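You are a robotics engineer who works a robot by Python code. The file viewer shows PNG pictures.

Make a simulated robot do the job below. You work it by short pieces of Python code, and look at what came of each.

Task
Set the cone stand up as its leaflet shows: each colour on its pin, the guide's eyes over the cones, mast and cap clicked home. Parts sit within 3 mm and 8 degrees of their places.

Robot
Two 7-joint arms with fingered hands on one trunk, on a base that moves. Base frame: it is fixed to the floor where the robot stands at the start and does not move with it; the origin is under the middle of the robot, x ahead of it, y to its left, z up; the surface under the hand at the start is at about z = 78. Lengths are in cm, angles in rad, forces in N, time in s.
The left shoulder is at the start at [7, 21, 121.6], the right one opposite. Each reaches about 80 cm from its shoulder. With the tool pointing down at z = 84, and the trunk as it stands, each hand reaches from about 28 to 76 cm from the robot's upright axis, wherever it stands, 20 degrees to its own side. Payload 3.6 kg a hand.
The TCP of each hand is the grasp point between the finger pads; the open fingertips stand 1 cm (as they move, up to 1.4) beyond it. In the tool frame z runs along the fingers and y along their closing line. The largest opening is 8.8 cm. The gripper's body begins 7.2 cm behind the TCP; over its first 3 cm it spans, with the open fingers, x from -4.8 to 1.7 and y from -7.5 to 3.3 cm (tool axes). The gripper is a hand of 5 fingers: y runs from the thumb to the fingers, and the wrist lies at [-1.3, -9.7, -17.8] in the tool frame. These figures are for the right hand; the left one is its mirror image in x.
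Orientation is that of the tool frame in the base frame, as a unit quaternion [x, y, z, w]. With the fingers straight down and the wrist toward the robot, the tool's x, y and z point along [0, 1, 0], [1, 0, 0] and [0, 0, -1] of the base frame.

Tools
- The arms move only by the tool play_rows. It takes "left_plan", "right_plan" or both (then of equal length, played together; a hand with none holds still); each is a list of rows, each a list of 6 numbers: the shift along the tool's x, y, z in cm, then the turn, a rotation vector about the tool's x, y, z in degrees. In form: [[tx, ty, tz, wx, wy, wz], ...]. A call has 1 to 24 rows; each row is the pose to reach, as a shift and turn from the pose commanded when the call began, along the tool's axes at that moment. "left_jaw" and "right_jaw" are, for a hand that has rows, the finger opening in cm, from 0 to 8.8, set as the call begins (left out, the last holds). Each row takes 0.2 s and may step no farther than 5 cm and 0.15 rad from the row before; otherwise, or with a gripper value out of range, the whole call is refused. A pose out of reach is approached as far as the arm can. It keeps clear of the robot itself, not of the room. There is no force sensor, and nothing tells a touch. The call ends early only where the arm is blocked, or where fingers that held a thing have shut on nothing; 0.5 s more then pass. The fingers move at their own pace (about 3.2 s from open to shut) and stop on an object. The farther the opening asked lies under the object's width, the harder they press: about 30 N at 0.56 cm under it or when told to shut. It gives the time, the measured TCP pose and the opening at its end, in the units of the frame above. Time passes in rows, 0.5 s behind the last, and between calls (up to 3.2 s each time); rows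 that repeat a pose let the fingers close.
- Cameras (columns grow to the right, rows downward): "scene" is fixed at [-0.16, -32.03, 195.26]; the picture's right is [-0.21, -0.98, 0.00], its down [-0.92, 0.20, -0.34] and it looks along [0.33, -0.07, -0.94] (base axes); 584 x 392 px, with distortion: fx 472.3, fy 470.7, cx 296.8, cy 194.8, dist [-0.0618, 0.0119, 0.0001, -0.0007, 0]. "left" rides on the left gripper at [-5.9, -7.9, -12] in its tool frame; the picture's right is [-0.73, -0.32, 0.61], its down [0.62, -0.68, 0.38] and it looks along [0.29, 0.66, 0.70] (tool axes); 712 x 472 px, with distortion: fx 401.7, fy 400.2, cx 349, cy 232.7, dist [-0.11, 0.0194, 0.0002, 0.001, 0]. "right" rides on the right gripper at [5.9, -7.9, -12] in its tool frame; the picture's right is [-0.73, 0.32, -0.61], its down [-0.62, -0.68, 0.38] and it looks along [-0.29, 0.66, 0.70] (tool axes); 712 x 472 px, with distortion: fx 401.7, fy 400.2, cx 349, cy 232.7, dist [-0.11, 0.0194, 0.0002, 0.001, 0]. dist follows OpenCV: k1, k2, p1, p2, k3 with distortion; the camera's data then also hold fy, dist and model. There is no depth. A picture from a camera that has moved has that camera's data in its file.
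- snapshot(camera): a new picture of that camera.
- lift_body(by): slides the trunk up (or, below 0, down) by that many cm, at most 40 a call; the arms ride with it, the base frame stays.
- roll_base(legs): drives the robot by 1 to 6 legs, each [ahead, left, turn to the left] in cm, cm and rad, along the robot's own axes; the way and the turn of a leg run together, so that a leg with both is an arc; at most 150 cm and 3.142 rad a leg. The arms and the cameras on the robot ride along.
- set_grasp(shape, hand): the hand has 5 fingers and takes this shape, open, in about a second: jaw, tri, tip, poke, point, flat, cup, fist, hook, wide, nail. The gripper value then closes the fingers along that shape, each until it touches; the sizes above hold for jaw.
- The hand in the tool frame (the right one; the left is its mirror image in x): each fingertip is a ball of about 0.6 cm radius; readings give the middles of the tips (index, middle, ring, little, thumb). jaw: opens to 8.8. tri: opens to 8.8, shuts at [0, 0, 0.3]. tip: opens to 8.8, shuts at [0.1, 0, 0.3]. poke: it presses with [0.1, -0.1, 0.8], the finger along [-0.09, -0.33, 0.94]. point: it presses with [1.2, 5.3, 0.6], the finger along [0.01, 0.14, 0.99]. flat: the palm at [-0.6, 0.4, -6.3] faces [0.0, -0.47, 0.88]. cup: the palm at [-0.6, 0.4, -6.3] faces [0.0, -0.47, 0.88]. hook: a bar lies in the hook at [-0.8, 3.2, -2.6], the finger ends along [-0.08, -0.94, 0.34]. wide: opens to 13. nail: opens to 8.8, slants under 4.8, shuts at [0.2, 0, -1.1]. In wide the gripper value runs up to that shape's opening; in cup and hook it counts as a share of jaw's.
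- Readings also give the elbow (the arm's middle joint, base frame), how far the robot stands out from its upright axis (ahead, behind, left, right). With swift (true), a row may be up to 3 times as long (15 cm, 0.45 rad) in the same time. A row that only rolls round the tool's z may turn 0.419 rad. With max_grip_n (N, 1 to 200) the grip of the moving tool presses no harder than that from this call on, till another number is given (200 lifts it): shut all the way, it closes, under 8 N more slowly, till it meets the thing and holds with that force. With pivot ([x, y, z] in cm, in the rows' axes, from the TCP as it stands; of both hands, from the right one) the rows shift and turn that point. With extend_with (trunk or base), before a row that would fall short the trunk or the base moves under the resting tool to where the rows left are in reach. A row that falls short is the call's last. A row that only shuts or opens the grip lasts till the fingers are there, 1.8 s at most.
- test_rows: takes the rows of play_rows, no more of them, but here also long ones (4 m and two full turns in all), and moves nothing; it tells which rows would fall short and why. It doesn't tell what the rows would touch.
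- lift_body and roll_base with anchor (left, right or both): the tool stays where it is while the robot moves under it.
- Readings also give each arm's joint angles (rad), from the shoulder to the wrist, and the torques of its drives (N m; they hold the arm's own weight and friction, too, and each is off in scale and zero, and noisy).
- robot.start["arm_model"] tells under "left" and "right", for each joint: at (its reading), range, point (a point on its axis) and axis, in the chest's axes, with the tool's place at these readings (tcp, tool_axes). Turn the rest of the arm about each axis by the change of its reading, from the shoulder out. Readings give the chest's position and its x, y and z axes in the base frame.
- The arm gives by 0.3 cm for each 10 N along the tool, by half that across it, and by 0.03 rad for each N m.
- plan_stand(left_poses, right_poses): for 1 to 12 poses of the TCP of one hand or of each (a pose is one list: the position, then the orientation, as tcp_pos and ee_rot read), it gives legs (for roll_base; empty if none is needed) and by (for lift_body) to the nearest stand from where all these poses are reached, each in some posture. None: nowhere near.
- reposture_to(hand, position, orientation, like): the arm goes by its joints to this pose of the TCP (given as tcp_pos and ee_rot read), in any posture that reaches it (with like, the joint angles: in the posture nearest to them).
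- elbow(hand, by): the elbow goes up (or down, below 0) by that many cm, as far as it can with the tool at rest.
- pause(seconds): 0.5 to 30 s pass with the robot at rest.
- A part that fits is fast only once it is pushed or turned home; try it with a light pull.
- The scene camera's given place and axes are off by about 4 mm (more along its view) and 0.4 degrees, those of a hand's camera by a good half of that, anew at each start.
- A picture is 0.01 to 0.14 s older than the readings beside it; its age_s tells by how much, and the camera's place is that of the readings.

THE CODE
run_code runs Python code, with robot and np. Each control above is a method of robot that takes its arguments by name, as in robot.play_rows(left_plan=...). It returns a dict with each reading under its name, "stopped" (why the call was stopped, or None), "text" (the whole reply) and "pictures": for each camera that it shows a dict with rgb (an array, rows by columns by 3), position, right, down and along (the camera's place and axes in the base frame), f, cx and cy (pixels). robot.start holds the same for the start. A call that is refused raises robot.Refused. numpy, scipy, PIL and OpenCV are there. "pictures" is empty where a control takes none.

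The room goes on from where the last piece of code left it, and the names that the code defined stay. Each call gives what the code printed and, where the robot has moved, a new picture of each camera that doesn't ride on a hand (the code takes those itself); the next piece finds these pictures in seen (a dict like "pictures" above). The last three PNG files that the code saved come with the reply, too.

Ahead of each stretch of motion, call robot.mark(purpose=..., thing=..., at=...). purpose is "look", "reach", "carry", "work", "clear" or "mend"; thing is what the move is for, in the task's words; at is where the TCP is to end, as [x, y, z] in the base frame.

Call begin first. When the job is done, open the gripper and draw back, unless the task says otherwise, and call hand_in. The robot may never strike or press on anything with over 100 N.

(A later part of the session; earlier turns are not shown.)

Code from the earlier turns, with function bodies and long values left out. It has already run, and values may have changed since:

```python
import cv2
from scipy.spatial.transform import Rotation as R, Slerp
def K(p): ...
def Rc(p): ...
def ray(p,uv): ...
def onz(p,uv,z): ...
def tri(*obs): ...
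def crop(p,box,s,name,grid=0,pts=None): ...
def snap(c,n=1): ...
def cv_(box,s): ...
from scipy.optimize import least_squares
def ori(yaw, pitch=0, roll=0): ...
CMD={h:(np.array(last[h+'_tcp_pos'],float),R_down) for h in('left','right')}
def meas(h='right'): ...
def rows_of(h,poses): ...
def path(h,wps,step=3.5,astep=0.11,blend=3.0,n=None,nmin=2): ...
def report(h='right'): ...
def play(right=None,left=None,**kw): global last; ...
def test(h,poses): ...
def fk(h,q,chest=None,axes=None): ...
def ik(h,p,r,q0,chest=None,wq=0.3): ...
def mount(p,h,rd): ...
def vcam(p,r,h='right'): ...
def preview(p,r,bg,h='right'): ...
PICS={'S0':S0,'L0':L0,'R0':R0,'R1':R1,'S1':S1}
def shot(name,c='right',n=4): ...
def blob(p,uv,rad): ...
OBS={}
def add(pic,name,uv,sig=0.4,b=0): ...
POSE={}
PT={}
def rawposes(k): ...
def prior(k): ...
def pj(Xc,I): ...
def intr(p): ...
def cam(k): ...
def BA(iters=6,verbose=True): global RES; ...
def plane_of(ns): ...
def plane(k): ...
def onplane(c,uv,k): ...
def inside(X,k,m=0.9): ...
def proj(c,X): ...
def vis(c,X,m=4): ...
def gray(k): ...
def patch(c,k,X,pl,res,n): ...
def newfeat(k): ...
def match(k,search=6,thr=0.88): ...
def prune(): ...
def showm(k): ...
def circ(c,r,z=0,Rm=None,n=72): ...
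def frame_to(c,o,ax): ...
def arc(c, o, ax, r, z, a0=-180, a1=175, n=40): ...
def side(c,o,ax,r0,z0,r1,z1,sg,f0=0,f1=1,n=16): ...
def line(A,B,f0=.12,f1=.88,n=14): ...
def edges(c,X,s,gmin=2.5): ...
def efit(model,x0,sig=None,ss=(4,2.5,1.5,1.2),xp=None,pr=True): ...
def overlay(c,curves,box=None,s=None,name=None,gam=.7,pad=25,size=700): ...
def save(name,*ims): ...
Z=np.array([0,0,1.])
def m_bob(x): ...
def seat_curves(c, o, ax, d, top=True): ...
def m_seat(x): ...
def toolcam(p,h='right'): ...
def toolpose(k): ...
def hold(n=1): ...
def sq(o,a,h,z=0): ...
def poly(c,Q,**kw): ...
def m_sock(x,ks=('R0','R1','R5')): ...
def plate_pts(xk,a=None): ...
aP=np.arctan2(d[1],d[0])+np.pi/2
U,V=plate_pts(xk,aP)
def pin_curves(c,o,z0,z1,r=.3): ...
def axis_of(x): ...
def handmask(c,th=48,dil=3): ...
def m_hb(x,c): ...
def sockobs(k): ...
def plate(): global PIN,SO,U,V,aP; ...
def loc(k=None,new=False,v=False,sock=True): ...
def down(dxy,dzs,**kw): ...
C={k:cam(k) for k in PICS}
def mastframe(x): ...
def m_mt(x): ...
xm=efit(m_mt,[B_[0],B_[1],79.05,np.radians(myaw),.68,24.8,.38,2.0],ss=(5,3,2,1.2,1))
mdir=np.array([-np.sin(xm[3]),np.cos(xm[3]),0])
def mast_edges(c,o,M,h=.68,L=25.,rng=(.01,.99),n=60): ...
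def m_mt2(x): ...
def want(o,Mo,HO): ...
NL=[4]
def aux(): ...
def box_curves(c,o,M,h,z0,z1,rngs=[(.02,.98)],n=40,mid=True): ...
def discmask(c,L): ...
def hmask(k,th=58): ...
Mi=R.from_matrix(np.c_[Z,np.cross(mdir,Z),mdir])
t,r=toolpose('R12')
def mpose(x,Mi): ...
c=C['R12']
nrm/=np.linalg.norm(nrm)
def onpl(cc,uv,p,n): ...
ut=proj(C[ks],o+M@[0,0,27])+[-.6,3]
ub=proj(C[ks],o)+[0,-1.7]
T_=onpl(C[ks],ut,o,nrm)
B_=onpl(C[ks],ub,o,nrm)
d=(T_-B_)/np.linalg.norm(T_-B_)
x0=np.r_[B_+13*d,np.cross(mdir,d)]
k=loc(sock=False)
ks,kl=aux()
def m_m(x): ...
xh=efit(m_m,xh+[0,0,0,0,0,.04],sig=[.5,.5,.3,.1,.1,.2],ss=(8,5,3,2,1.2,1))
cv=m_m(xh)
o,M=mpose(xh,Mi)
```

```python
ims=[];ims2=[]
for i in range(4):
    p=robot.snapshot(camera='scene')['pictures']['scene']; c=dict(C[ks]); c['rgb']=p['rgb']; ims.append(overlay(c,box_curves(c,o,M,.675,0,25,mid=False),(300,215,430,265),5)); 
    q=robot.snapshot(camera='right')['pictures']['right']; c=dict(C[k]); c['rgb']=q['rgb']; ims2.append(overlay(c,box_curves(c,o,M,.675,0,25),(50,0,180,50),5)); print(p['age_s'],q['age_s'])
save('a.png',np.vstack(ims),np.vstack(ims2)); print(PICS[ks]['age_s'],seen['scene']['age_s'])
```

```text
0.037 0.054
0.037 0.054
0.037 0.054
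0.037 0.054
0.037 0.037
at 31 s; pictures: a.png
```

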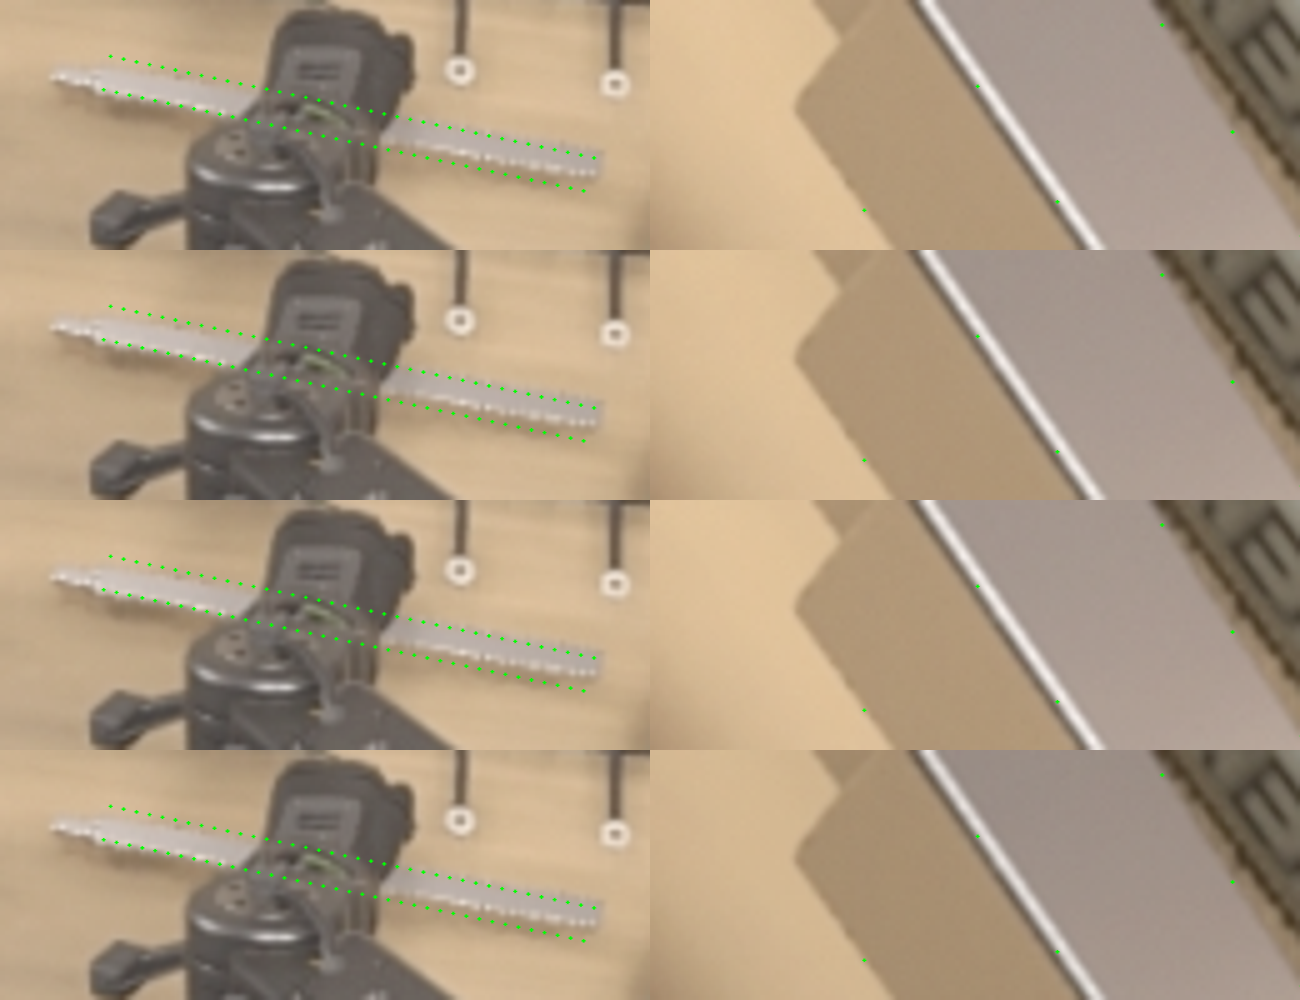

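```python
ims=[];ims2=[]
for i in range(2):
    last=robot.pause(seconds=0.5); print(last['clock'],last['right_opening'],last['right_fingertips'])
    p=robot.snapshot(camera='scene')['pictures']['scene']; c=dict(C[ks]); c['rgb']=p['rgb']; ims.append(overlay(c,box_curves(c,o,M,.675,0,25,mid=False),(300,195,430,285),5)); 
    q=robot.snapshot(camera='right')['pictures']['right']; c=dict(C[k]); c['rgb']=q['rgb']; ims2.append(overlay(c,box_curves(c,o,M,.675,0,25),(0,0,472,472),size=450)); print(p['age_s'],q['age_s'])
save('a.png',np.vstack(ims),np.vstack(ims2))
```

```text
31.5 0.63 [[0.65, 0.16, 0.02], [-0.76, 0.98, 0.26], [-2.13, -0.39, -5.52], [-3.09, -0.42, -5.9], [-1.29, -1.12, 0.0]]
0.048 0.031
32.0 0.73 [[0.8, 1.03, 0.29], [-0.74, 0.91, 0.29], [-2.13, -0.39, -5.52], [-3.09, -0.42, -5.9], [-0.07, -1.08, 0.21]]
0.025 0.042
at 32 s; pictures: scene, a.png
```

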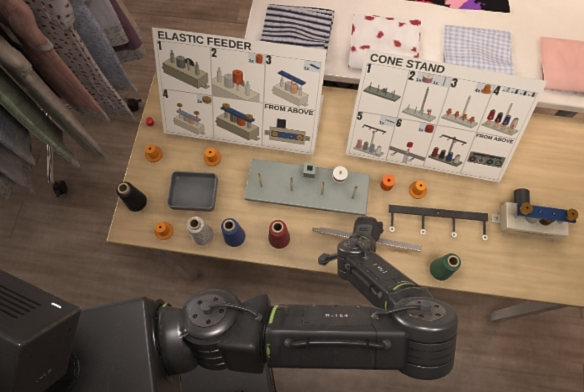

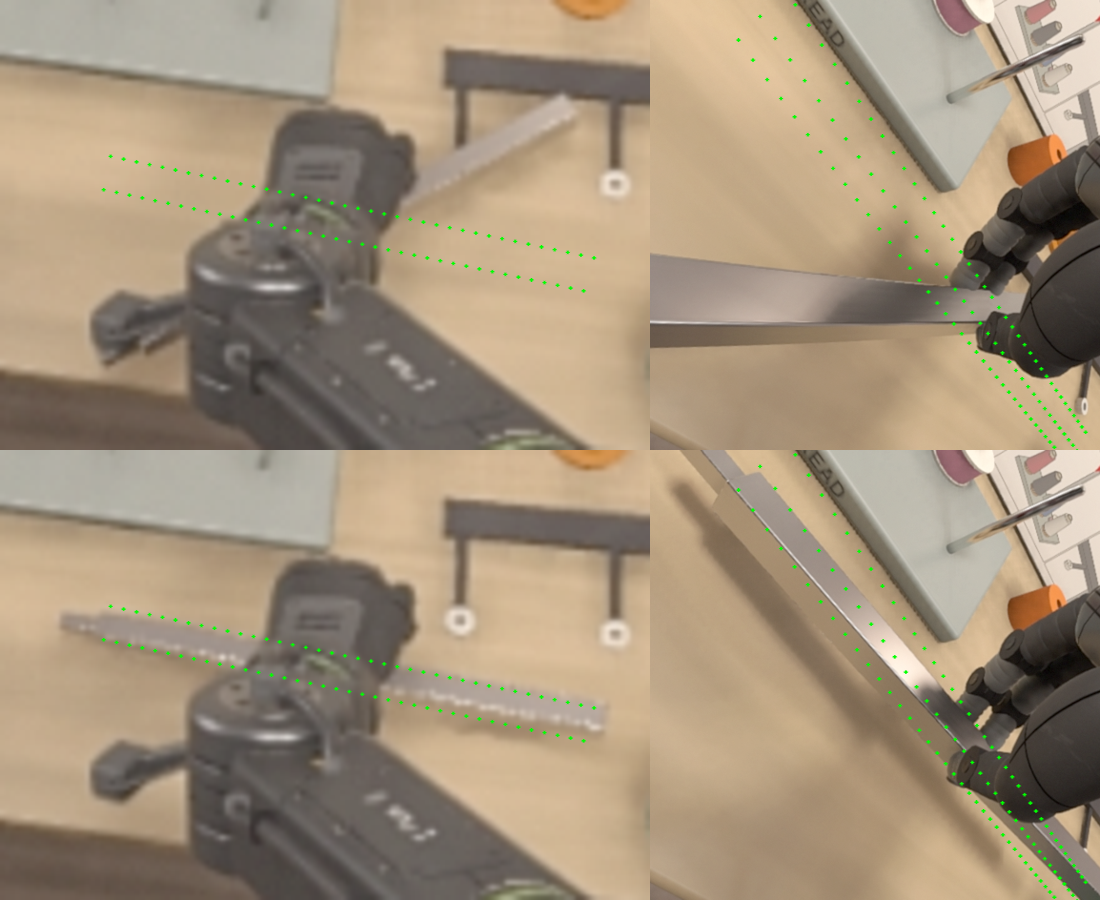

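```python
robot.mark(purpose="mend",thing="mast",at=list(CMD['right'][0]))
ims=[];ims2=[]
for i in range(2):
    if i==0: play(right=hold(1),max_grip_n=10)
    else: last=robot.pause(seconds=0.6)
    print(last['clock'],last['right_opening'],last['right_fingertips'])
    p=robot.snapshot(camera='scene')['pictures']['scene']; c=dict(C[ks]); c['rgb']=p['rgb']; ims.append(overlay(c,box_curves(c,o,M,.675,0,25,mid=False),(300,195,430,285),5)); 
    q=robot.snapshot(camera='right')['pictures']['right']; c=dict(C[k]); c['rgb']=q['rgb']; ims2.append(overlay(c,box_curves(c,o,M,.675,0,25),(0,0,472,472),size=450)); print(p['age_s'],q['age_s'])
save('a.png',np.vstack(ims),np.vstack(ims2))
```

```text
right t 32.9 stop None tcp [ 24.73 -54.55  83.6 ] meas-cmd [0.02 0.17 0.15] rot err(base,deg) [0.19 0.   0.31] open 0.73
   q [1.084, 1.915, -2.051, 2.096, -0.026, -0.67, 1.531] tau [0.77, 6.33, 3.59, 0.26, -0.29, -0.16, -0.07] elbow [-0.51, -50.77, 124.11] chest [0.07, -0.0, 121.61]
32.9 0.73 [[0.8, 1.03, 0.29], [-0.57, 0.81, 0.37], [-2.13, -0.39, -5.52], [-3.09, -0.42, -5.9], [0.03, -1.25, 0.3]]
0.043 0.027
33.5 0.84 [[0.8, 1.03, 0.29], [-0.66, 0.74, 0.29], [-2.13, -0.39, -5.52], [-3.09, -0.42, -5.9], [0.03, -1.25, 0.3]]
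0.044 0.028
at 33 s; pictures: scene, a.png
```

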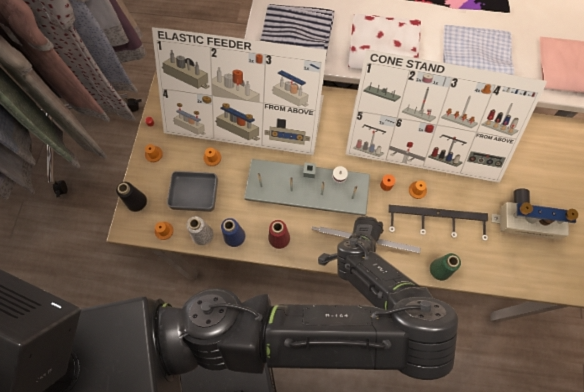

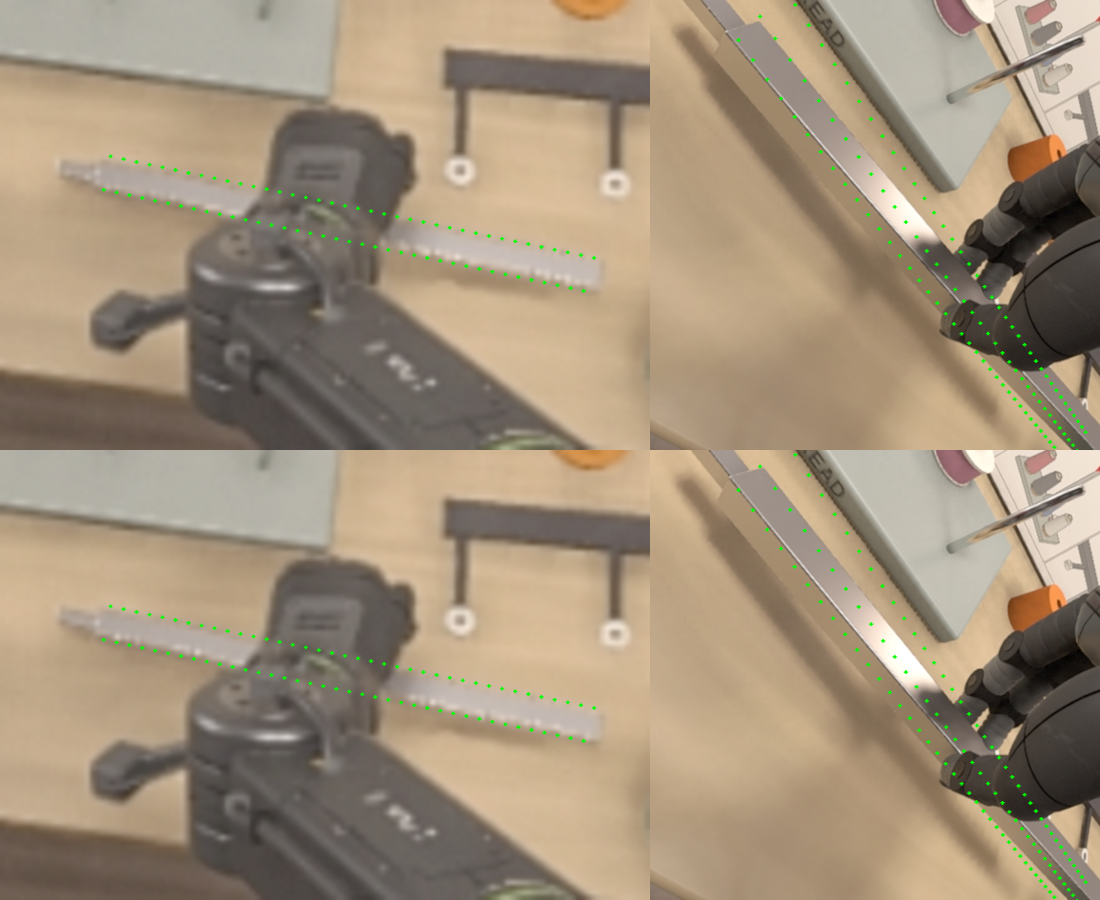

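```python
for kk in('R13','L5'):
    for key in [q for q in OBS if q[0]==kk]: del OBS[key]
    POSE.pop(kk)
k=loc(sock=False); hmask(k); ks,kl=aux()
def f(x):
    o,M=mpose(x,Mi); return np.r_[proj(C[k],o+M@[.68,-.68,25])-[94,26],proj(C[k],o+M@[.68,.68,25])-[117.3,17.5],proj(C[ks],o+M@[.4,0,27])-[311.5,227.5],proj(C[ks],o+M@[.68,0,0])-[419.8,250.3],(x-xh)/[.2,.2,.1,.1,.1,.1]]
x0=least_squares(f,xh).x; print(x0,f(x0))
xh=efit(m_m,x0,sig=[.5,.5,.3,.1,.1,.2],ss=(6,4,3,2,1.2,1)); cv=m_m(xh); o,M=mpose(xh,Mi); print(o,M)
save('a.png',overlay(C[k],cv,(40,0,512,472)),overlay(C[ks],cv))
t,r=toolpose(k); HO=(r.inv().apply(o-t),r.inv()*R.from_matrix(M)); print(HO[0],HO[1].inv().apply(np.array(last['right_fingertips'])-HO[0]))
Mgoal=R.from_matrix(np.c_[U,V,Z]); pg,rg=want(SO+2.0*Z,Mgoal,HO); print(pg,rg.as_matrix())
p0,r0=CMD['right']; sl=Slerp([0,1],R.concatenate([r0,rg]))
pr=path('right',[(p0+[1,0,13],sl(.25)),((35,-51,105),sl(.8)),((pg[0],pg[1],104.5),rg),(pg,rg,.7)],step=3.4,astep=.1,blend=2.5)
print(len(pr)); test('right',pr)
print(np.array([(p+r.apply(HO[0])-SO)@np.c_[U,V,Z] for p,r in pr]).T)
```

```text
R14 mount [  5.88  -7.78 -11.94] [-0.05  0.18  0.03]
R14 n 37 sock 0 med 0.04 tool [ 24.75 -54.66  83.59] true-cmd [0.04 0.07 0.14] [0.13 0.02 0.26] true-read [ 0.02 -0.1  -0.01]
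L6 mount [ -5.86  -8.1  -12.09] [0.   0.12 0.08]
L6 n 210 sock 0 med 0.09 tool [ 39.89  23.95 114.04] true-cmd [-0.11 -0.05  0.04] [ 0.01 -0.08  0.01] true-read [0.01 0.09 0.  ]
[ 24.39 -54.93  82.9    0.03   0.31  -0.09] [-3.34 -2.22  3.66  2.23  0.12  0.74  1.46 -2.14 -0.97 -0.34 -1.24  0.13  3.   -0.19]
fit [24.573, -54.717, 82.84, -0.122, 0.076, -0.115] sd [0.024, 0.04, 0.023, 0.003, 0.003, 0.002] n 177 / 267 mad 0.13
[ 18.82 -66.23  84.68] [[ 0.08  0.89  0.44]
 [ 0.12 -0.45  0.89]
 [ 0.99 -0.02 -0.14]]
[-12.6   -1.69   2.92] [[ 0.39  1.07 13.88]
 [ 0.63  0.95 12.42]
 [ 6.55 -0.36 11.82]
 [ 7.09 -0.31 10.94]
 [ 0.42 -1.1  12.86]]
[ 46.01 -45.88  97.7 ] [[-0.05  0.92  0.39]
 [ 0.2  -0.37  0.91]
 [ 0.98  0.12 -0.17]]
22
every row is in reach
right fingertips at the last pose, as now bent (base frame): [[47.0, -45.8, 98.6], [46.9, -46.1, 97.1], [43.6, -51.1, 96.5], [43.5, -51.7, 95.6], [44.9, -45.1, 97.6]]
[[ 29.17  29.11  28.93  28.63  28.1   27.11  25.83  24.45  22.96  21.38  19.72  17.97  16.17  14.3   11.79   8.38   4.82   1.5    0.04   0.     0.
    0.  ]
 [-18.59 -18.34 -18.06 -17.77 -17.39 -16.67 -15.8  -14.92 -14.04 -13.16 -12.27 -11.38 -10.49  -9.6   -8.12  -5.79  -3.32  -1.03  -0.03   0.     0.
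    0.  ]
 [  2.45   4.01   5.71   7.43   8.86   9.12   8.88   8.69   8.59   8.56   8.63   8.79   9.07   9.45   9.57   9.27   8.99   8.67   7.24   4.93   2.78
    2.  ]]
at 33 s; pictures: scene, a.png
```

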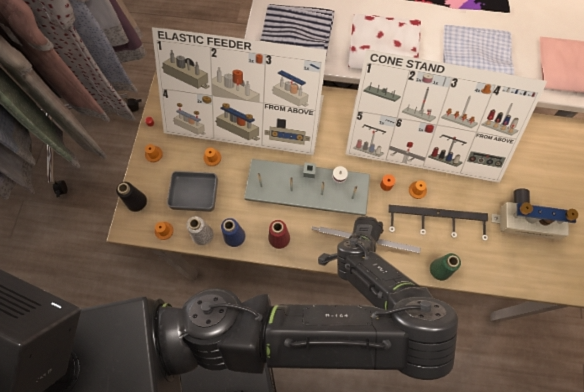

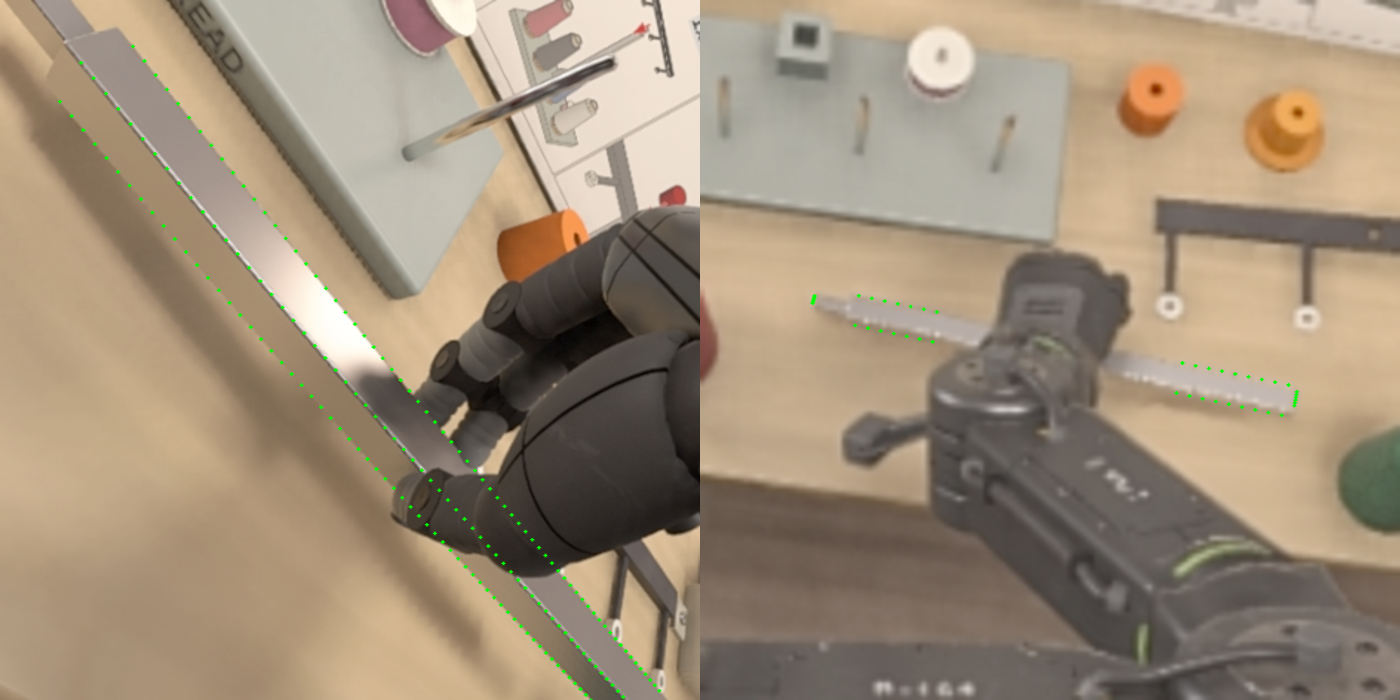

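```python
ot=xm[:3].copy(); ot[2]=78.95
pg,rg=want(ot,Mi,HO); t,r=toolpose(k); off=t-CMD['right'][0]; print(pg,off)
robot.mark(purpose="mend",thing="mast",at=list(pg))
play(right=path('right',[(pg-off+[0,0,1.2],rg),(pg-off,rg,.6)],step=1.0,astep=.06,blend=.5))
play(right=hold(1),right_jaw=2.8)
k=loc(sock=False); hmask(k); ks,kl=aux()
xh=efit(m_m,np.r_[ot+13*mdir,0,0,0],sig=[.5,.5,.1,.002,.002,.2],ss=(6,4,3,2,1.2,1)); cv=m_m(xh); o,M=mpose(xh,Mi); print(o,M)
save('a.png',overlay(C[k],cv,(40,0,512,472)),overlay(C[ks],cv))
```

```text
[ 24.64 -54.64  79.72] [0.05 0.07 0.14]
right t 35.2 stop None tcp [ 24.51 -54.65  79.55] meas-cmd [-0.09  0.06 -0.03] rot err(base,deg) [-0.07  0.02  0.1 ] open 0.84
   q [1.309, 1.892, -2.339, 1.918, -0.379, -0.398, 1.808] tau [0.79, 3.32, 3.22, 0.02, -0.18, -0.28, -0.05] elbow [-0.8, -50.56, 121.63] chest [0.07, -0.01, 121.61]
right t 37.0 stop None tcp [ 24.52 -54.64  79.57] meas-cmd [-0.08  0.07 -0.01] rot err(base,deg) [-0.07  0.02  0.1 ] open 2.69
   q [1.307, 1.892, -2.337, 1.92, -0.377, -0.4, 1.806] tau [0.34, 3.75, 3.36, 0.15, -0.13, -0.18, -0.07] elbow [-1.15, -50.9, 121.86] chest [0.06, 0.01, 121.61]
R15 mount [  5.98  -7.82 -12.08] [0.14 0.07 0.15]
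R15 n 25 sock 0 med 0.07 tool [ 24.62 -54.6   79.67] true-cmd [0.03 0.1  0.09] [-0.12  0.03  0.11] true-read [0.1  0.04 0.1 ]
L7 mount [ -5.84  -8.09 -12.11] [0.04 0.02 0.07]
L7 n 210 sock 0 med 0.08 tool [ 39.87  23.96 114.03] true-cmd [-0.13 -0.04  0.03] [ 0.   -0.1   0.02] true-read [ 0.    0.1  -0.01]
fit [24.518, -54.614, 78.677, -0.0, 0.001, 0.027] sd [0.021, 0.033, 0.024, 0.002, 0.002, 0.001] n 161 / 267 mad 0.16
[ 20.4  -66.95  78.69] [[ 0.    0.95  0.32]
 [ 0.   -0.32  0.95]
 [ 1.   -0.   -0.  ]]
at 37 s; pictures: scene, a.png
```

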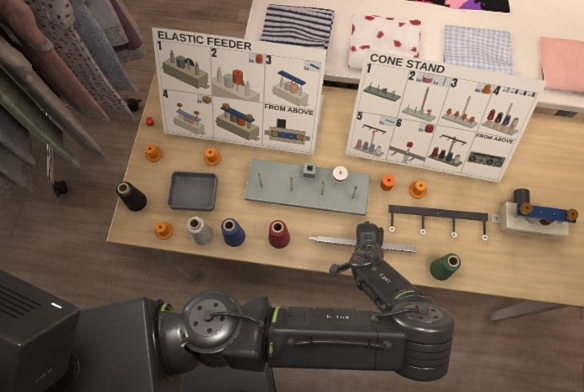

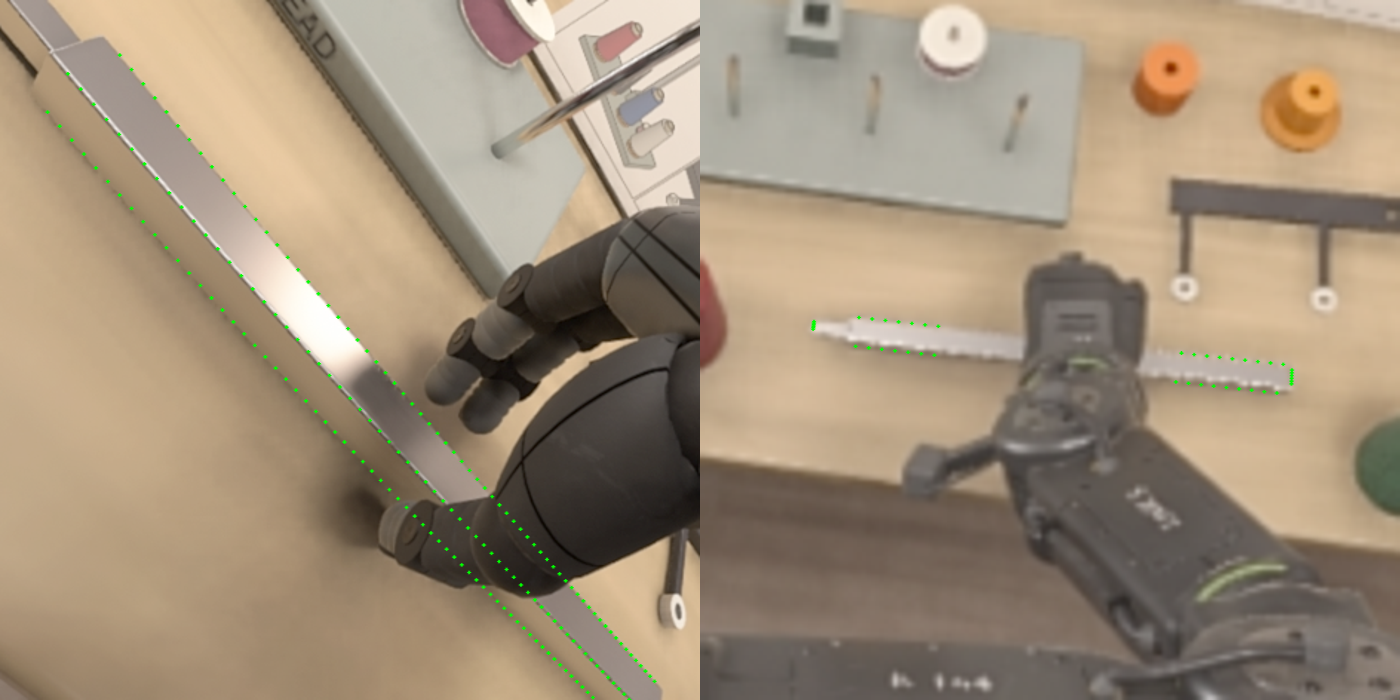

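```python
G=np.array([24.5,-54.62,79.38])+.08*V
robot.mark(purpose="mend",thing="mast",at=list(G))
play(right=path('right',[(G-[.02,.07,.12],ori(-18.5,0,-18))],step=1,astep=.1))
play(right=hold(1),right_jaw=0,max_grip_n=9); print(last['right_fingertips'])
robot.mark(purpose="carry",thing="mast",at=list(SO+[0,0,10]))
p0,r0=CMD['right']; play(right=[(p0+[0,0,z],r0) for z in(.5,1.7,3)]); print(last['right_fingertips'])
k=loc(sock=False); hmask(k); ks,kl=aux()
xh=efit(m_m,np.r_[24.45,-54.6,81.95,0,0,.027],sig=[.5,.5,.3,.1,.1,.2],ss=(8,6,4,3,2,1.2,1)); cv=m_m(xh); o,M=mpose(xh,Mi); print(o,M)
save('a.png',overlay(C[k],cv,(40,0,512,472)),overlay(C[ks],cv))
t,r=toolpose(k); HO=(r.inv().apply(o-t),r.inv()*R.from_matrix(M)); print(HO[0],HO[1].inv().apply(np.array(last['right_fingertips'])-HO[0]))
```

```text
right t 38.2 stop None tcp [ 24.53 -54.84  79.25] meas-cmd [-0.03 -0.12 -0.01] rot err(base,deg) [ 0.11  0.08 -0.15] open 2.69
   q [1.164, 1.796, -2.238, 1.981, -0.188, -0.668, 1.71] tau [0.85, 4.89, 3.18, 0.5, -0.16, -0.28, -0.1] elbow [2.19, -51.44, 121.87] chest [0.08, 0.01, 121.6]
right t 39.9 stop None tcp [ 24.52 -54.83  79.22] meas-cmd [-0.04 -0.11 -0.04] rot err(base,deg) [ 0.11  0.08 -0.15] open 0.89
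   q [1.164, 1.794, -2.239, 1.981, -0.188, -0.668, 1.709] tau [1.43, 5.21, 3.19, 0.27, -0.25, -0.26, -0.07] elbow [2.19, -51.19, 121.57] chest [0.08, -0.0, 121.6]
[[0.84, 1.12, 0.29], [-0.65, 1.11, 0.27], [-1.96, -0.61, -5.06], [-3.05, -0.67, -5.58], [-0.05, -1.12, 0.28]]
right t 41.2 stop None tcp [ 24.57 -54.77  82.33] meas-cmd [ 0.01 -0.05  0.07] rot err(base,deg) [0.21 0.01 0.05] open 0.92
   q [1.121, 1.89, -2.112, 2.063, -0.072, -0.653, 1.557] tau [1.05, 6.26, 3.37, 0.15, -0.32, -0.17, -0.03] elbow [-0.32, -51.1, 123.45] chest [0.08, -0.01, 121.6]
[[0.84, 1.12, 0.29], [-0.65, 1.11, 0.27], [-2.07, -0.52, -5.51], [-3.15, -0.47, -5.94], [-0.05, -1.12, 0.28]]
R16 mount [  6.08  -7.88 -12.28] [0.02 0.11 0.03]
R16 n 29 sock 0 med 0.05 tool [ 24.62 -54.66  82.39] true-cmd [0.07 0.06 0.13] [0.26 0.06 0.02] true-read [0.05 0.11 0.06]
L8 mount [ -5.86  -8.1  -12.09] [0.   0.12 0.08]
L8 n 211 sock 0 med 0.08 tool [ 39.9   23.95 114.04] true-cmd [-0.1  -0.05  0.04] [ 0.01 -0.08  0.01] true-read [ 0.01  0.1  -0.  ]
fit [24.744, -54.688, 81.769, -0.008, 0.03, 0.017] sd [0.018, 0.032, 0.021, 0.003, 0.003, 0.002] n 182 / 267 mad 0.17
[ 20.52 -66.98  81.99] [[ 0.03  0.95  0.33]
 [ 0.01 -0.33  0.95]
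 [ 1.   -0.03 -0.02]]
[-12.24   0.01   4.34] [[ 0.12  0.99 13.71]
 [ 0.57  0.98 12.28]
 [ 6.47 -0.79 12.58]
 [ 7.2  -0.75 11.67]
 [ 0.33 -1.25 12.84]]
at 41 s; pictures: scene, a.png
```

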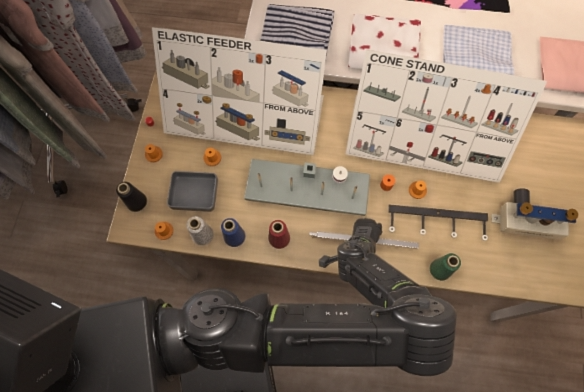

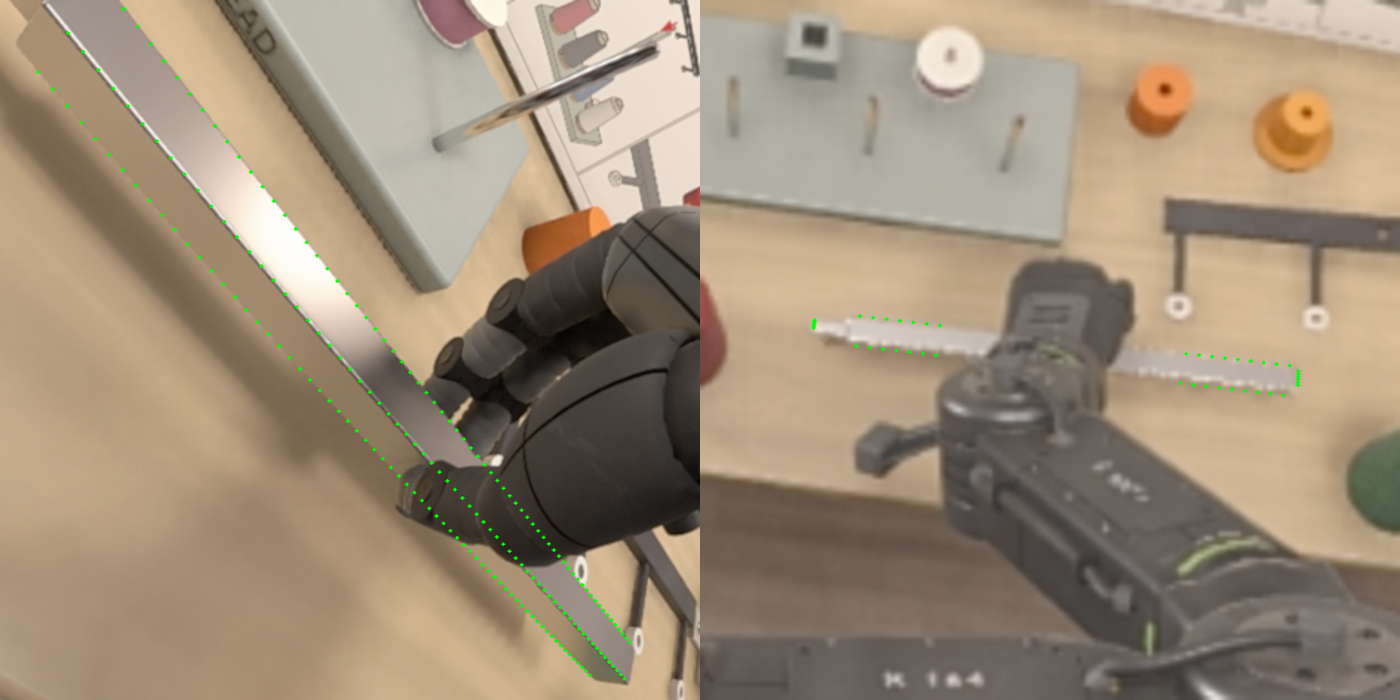

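```python
HO=(HO[0]+HO[1].apply([.2,-.13,0]),HO[1]*R.from_rotvec([0,0,-.02]))
Mgoal=R.from_matrix(np.c_[U,V,Z]); pg,rg=want(SO+1.5*Z,Mgoal,HO); print(pg,rg.as_matrix())
p0,r0=CMD['right']; sl=Slerp([0,1],R.concatenate([r0,rg]))
pr=path('right',[(p0+[1,0,14],sl(.25)),((35,-51,105),sl(.8)),((pg[0],pg[1],104.5),rg),(pg,rg,.7)],step=3.4,astep=.1,blend=2.5)
print(len(pr)); r=robot.test_rows(right_plan=rows_of('right',pr)); print(r['text'])
if r['text'].startswith('every'):
    play(right=pr); print(last['right_fingertips'])
    k=loc(sock=False,new=True); hmask(k); ks,kl=aux(); t,r=toolpose(k); o=t+r.apply(HO[0]); M=(r*HO[1]).as_matrix()
    c=C[k]; save('a.png',overlay(c,box_curves(c,o,M,.665,0,25)+poly(c,sq(SO,aP,1.5))+poly(c,sq(SO,aP,.74)),(0,0,712,472),2))
    save('b.png',*[overlay(C[q],box_curves(C[q],o,M,.68,0,25,mid=False)+poly(C[q],sq(SO,aP,1.5),n=4)) for q in(ks,kl)])
```

```text
[ 46.02 -45.51  97.14] [[ 0.09  0.94  0.33]
 [ 0.27 -0.34  0.9 ]
 [ 0.96  0.01 -0.29]]
22
every row is in reach
right fingertips at the last pose, as now bent (base frame): [[47.2, -45.4, 97.8], [47.1, -45.8, 96.4], [43.6, -50.9, 96.7], [43.3, -51.6, 95.9], [45.1, -44.9, 97.0]]
right t 46.2 stop None tcp [ 46.13 -45.68  97.18] meas-cmd [ 0.11 -0.17  0.04] rot err(base,deg) [ 0.03 -0.12 -0.05] open 0.92
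   q [0.093, 1.566, -0.799, 1.431, 0.539, 0.798, 2.176] tau [5.38, 14.32, 4.85, -0.6, 0.47, 0.63, -0.08] elbow [9.23, -51.65, 119.44] chest [0.18, -0.09, 121.56]
[[0.77, 1.1, 0.24], [-0.65, 1.11, 0.27], [-2.1, -0.36, -5.56], [-3.15, -0.47, -5.94], [-0.05, -1.12, 0.28]]
R17 mount [  5.91  -7.95 -11.85] [-0.09  0.22  0.06]
R17 n 110 sock 0 med 0.09 tool [ 46.13 -45.6   97.2 ] true-cmd [ 0.11 -0.09  0.06] [ 0.05 -0.09 -0.08] true-read [0.   0.08 0.02]
L9 mount [ -5.84  -8.09 -12.11] [0.05 0.02 0.07]
L9 n 178 sock 0 med 0.07 tool [ 39.88  23.96 114.03] true-cmd [-0.12 -0.04  0.03] [ 0.01 -0.1   0.02] true-read [-0.01  0.11 -0.01]
at 46 s; pictures: scene, a.png, b.png
```

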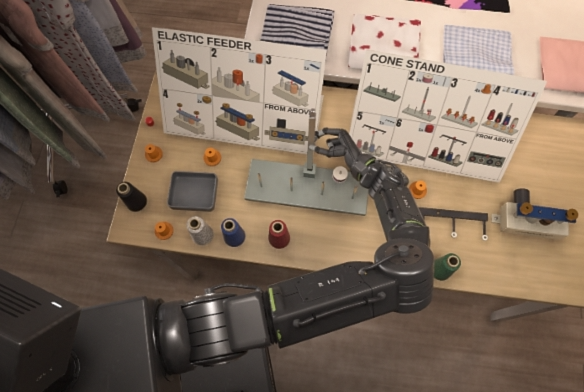

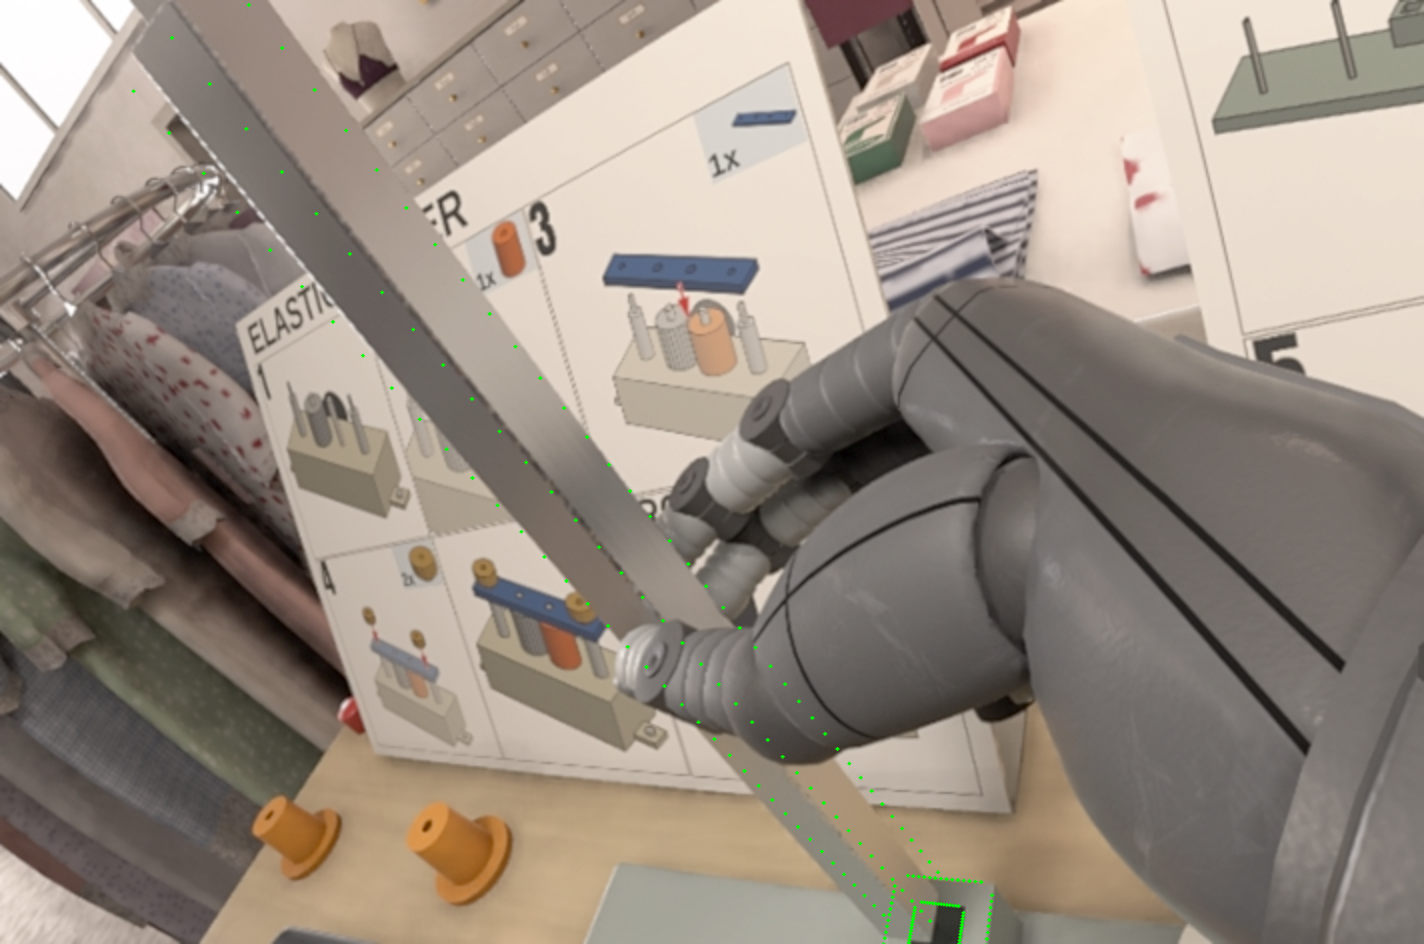

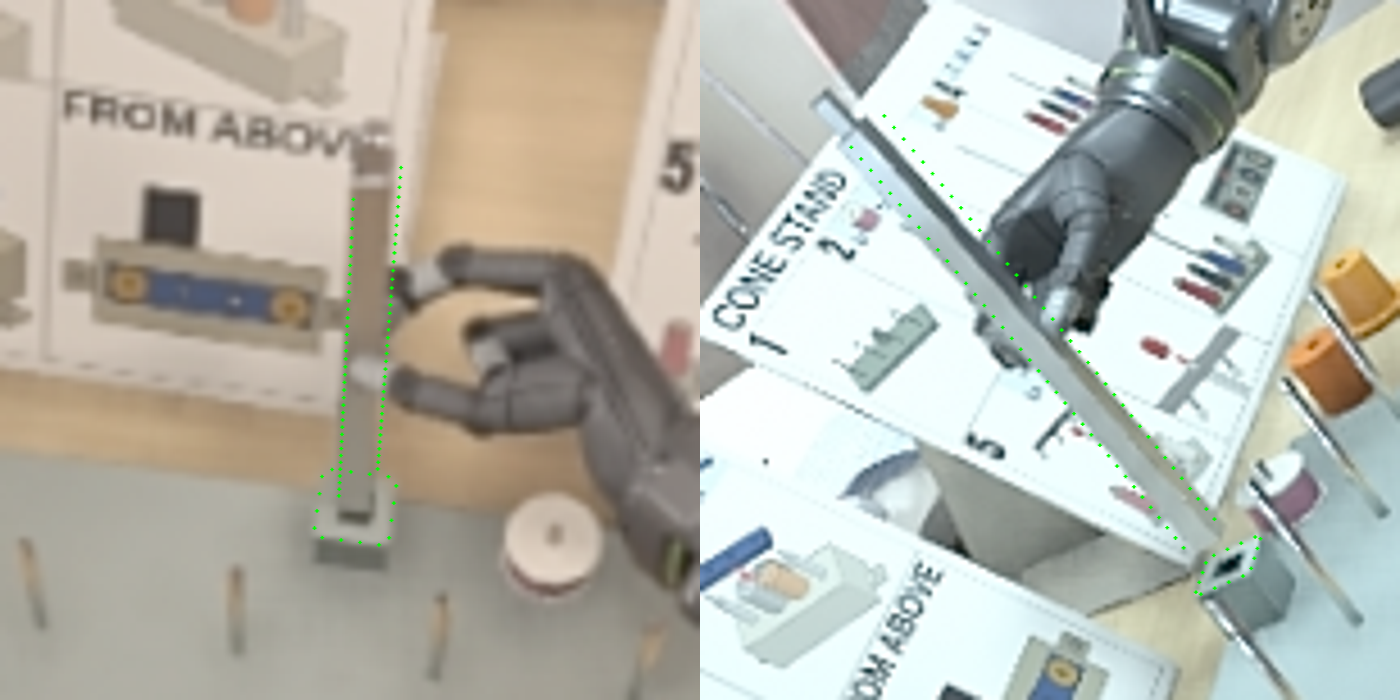

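```python
def m_mv(x):
    o,M=mpose(x,Mgoal); c=C[k]; h=x[6]; c.pop('mask',None)
    out=box_curves(c,o,M,h,0,25,[(.01,.27),(.62,.97)],n=90,mid=False)+box_curves(C[ks],o,M,x[7],0,25,[(.1,.33),(.74,.98)],mid=False,n=60)+box_curves(C[kl],o,M,x[8],0,25,[(.05,.38),(.72,.98)],mid=False,n=80)
    out+=[(c,line(o+M@[h,-h,z],o+M@[a*h,b*h,z],.2,.8,8)) for a,b in[(1,1),(-1,-1)] for z in ZE]
    return out
ZE=(0.03,24.97)
def fit_mv(x0,ss=(8,6,4,3,2,1.2,1)):
    x=efit(m_mv,x0,xp=np.r_[x0[:6],.665,.69,.69],sig=[.5,.5,.5,.1,.1,.03,.01,.03,.03],ss=ss); o,M=mpose(x,Mgoal); cv=m_mv(x); c=C[k]
    print('foot-socket (u,v,z)',(o-SO)@np.c_[U,V,Z],'rot deg',np.degrees(x[3:6]))
    save('a.png',overlay(c,cv+poly(c,sq(SO,aP,1.5))+poly(c,sq(SO,aP,.74)),(400,362,510,472),gam=1),overlay(c,cv+box_curves(c,o,M,.68,0,25),(40,0,190,150),gam=1))
    save('b.png',*[overlay(C[q],cv,gam=1) for q in(ks,kl)]); return x,o,M
xv,o,M=fit_mv(np.r_[o+13*M[:,2],-.005,.016,0,.665,.69,.69])
crop(C[k],(400,392,520,472),10,'c.png')
```

```text
fit [46.387, -45.104, 97.373, 0.011, 0.035, 0.035, 0.664, 0.677, 0.661] sd [0.008, 0.005, 0.007, 0.001, 0.001, 0.023, 0.002, 0.017, 0.008] n 240 / 286 mad 0.15
foot-socket (u,v,z) [-0.05 -0.27  1.78] rot deg [0.65 2.02 2.02]
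at 46 s; pictures: a.png, b.png, c.png
```

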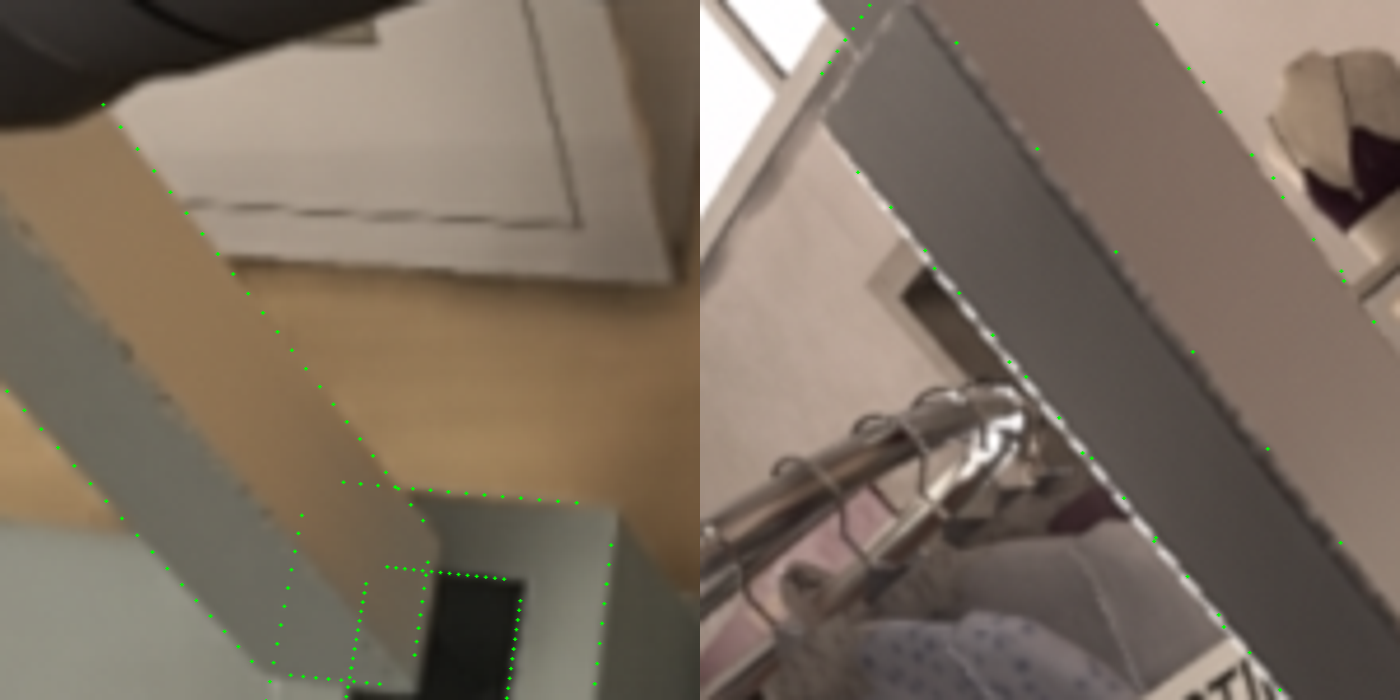

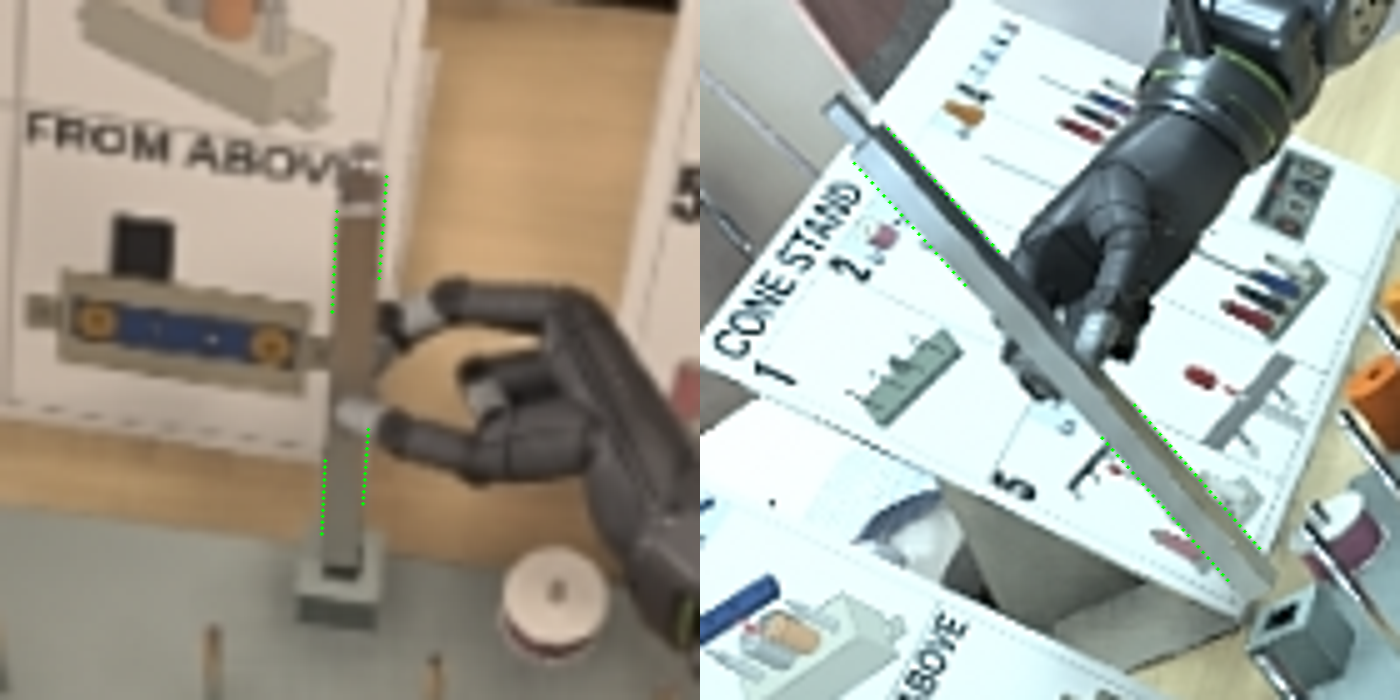

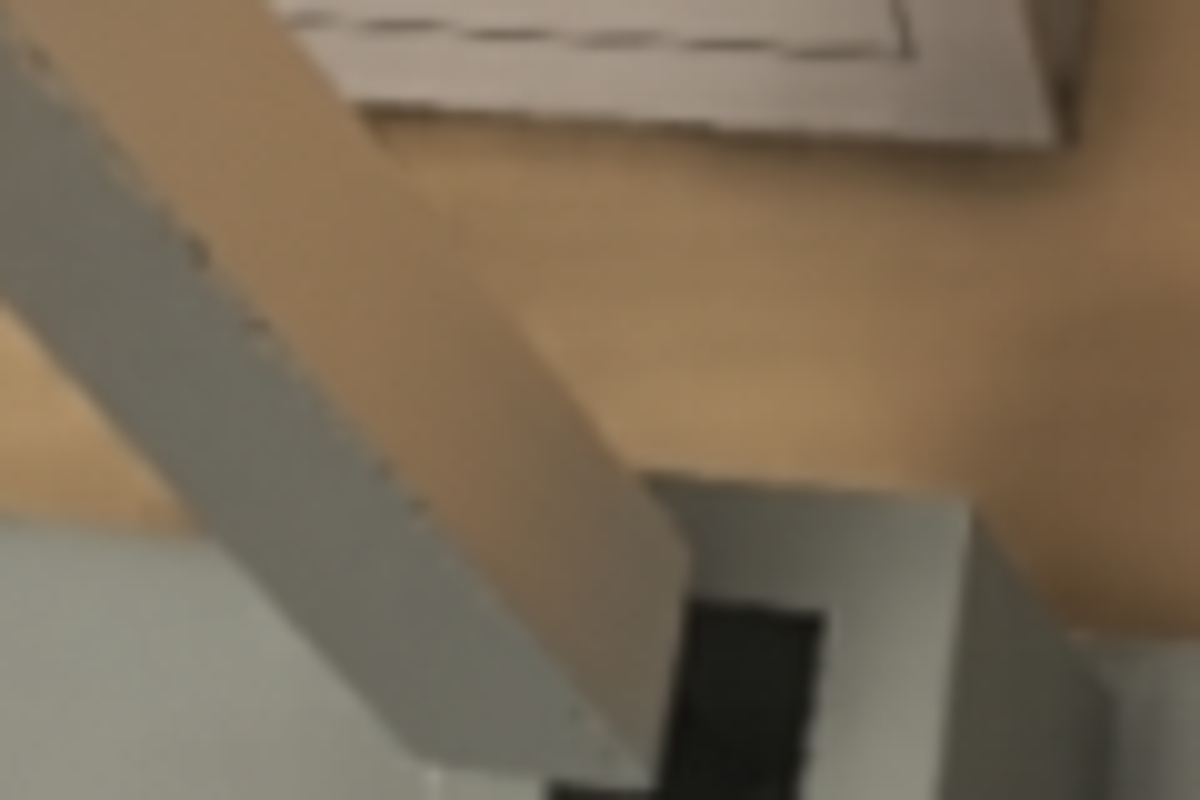

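```python
cc_=cv_((400,392),10); print(proj(C[k],PT['si2']),cc_(826,612),proj(C[k],PT['so2']),cc_(973,497),proj(C[k],PT['fBR']),cc_(910,53))
for n,b in[('seatA',5),('seatB',7)]: add(k,n,tuple(proj(C[k],PT[n])),.3,b)
add(k,'si2',cc_(826,612),.3); add(k,'so2',cc_(973,497),.4); add(k,'fBR',cc_(910,53),.4); BA(4,False); plate()
for q in(k,ks,kl): C[q]=cam(q)
x0=xv.copy(); x0[2]-=.23; x0[5]=0
xv,o,M=fit_mv(x0,(2.5,2,1.5,1.2,1))
```

```text
[481.82 452.81] (482.1, 452.7) [495.64 441.22] (496.8, 441.2) [489.62 396.86] (490.5, 396.8)
fit [46.395, -45.085, 97.121, 0.012, 0.034, 0.014, 0.666, 0.665, 0.667] sd [0.007, 0.005, 0.034, 0.001, 0.001, 0.019, 0.002, 0.015, 0.007] n 248 / 286 mad 0.13
foot-socket (u,v,z) [-0.1  -0.26  1.54] rot deg [0.68 1.93 0.81]
at 46 s; pictures: a.png, b.png
```

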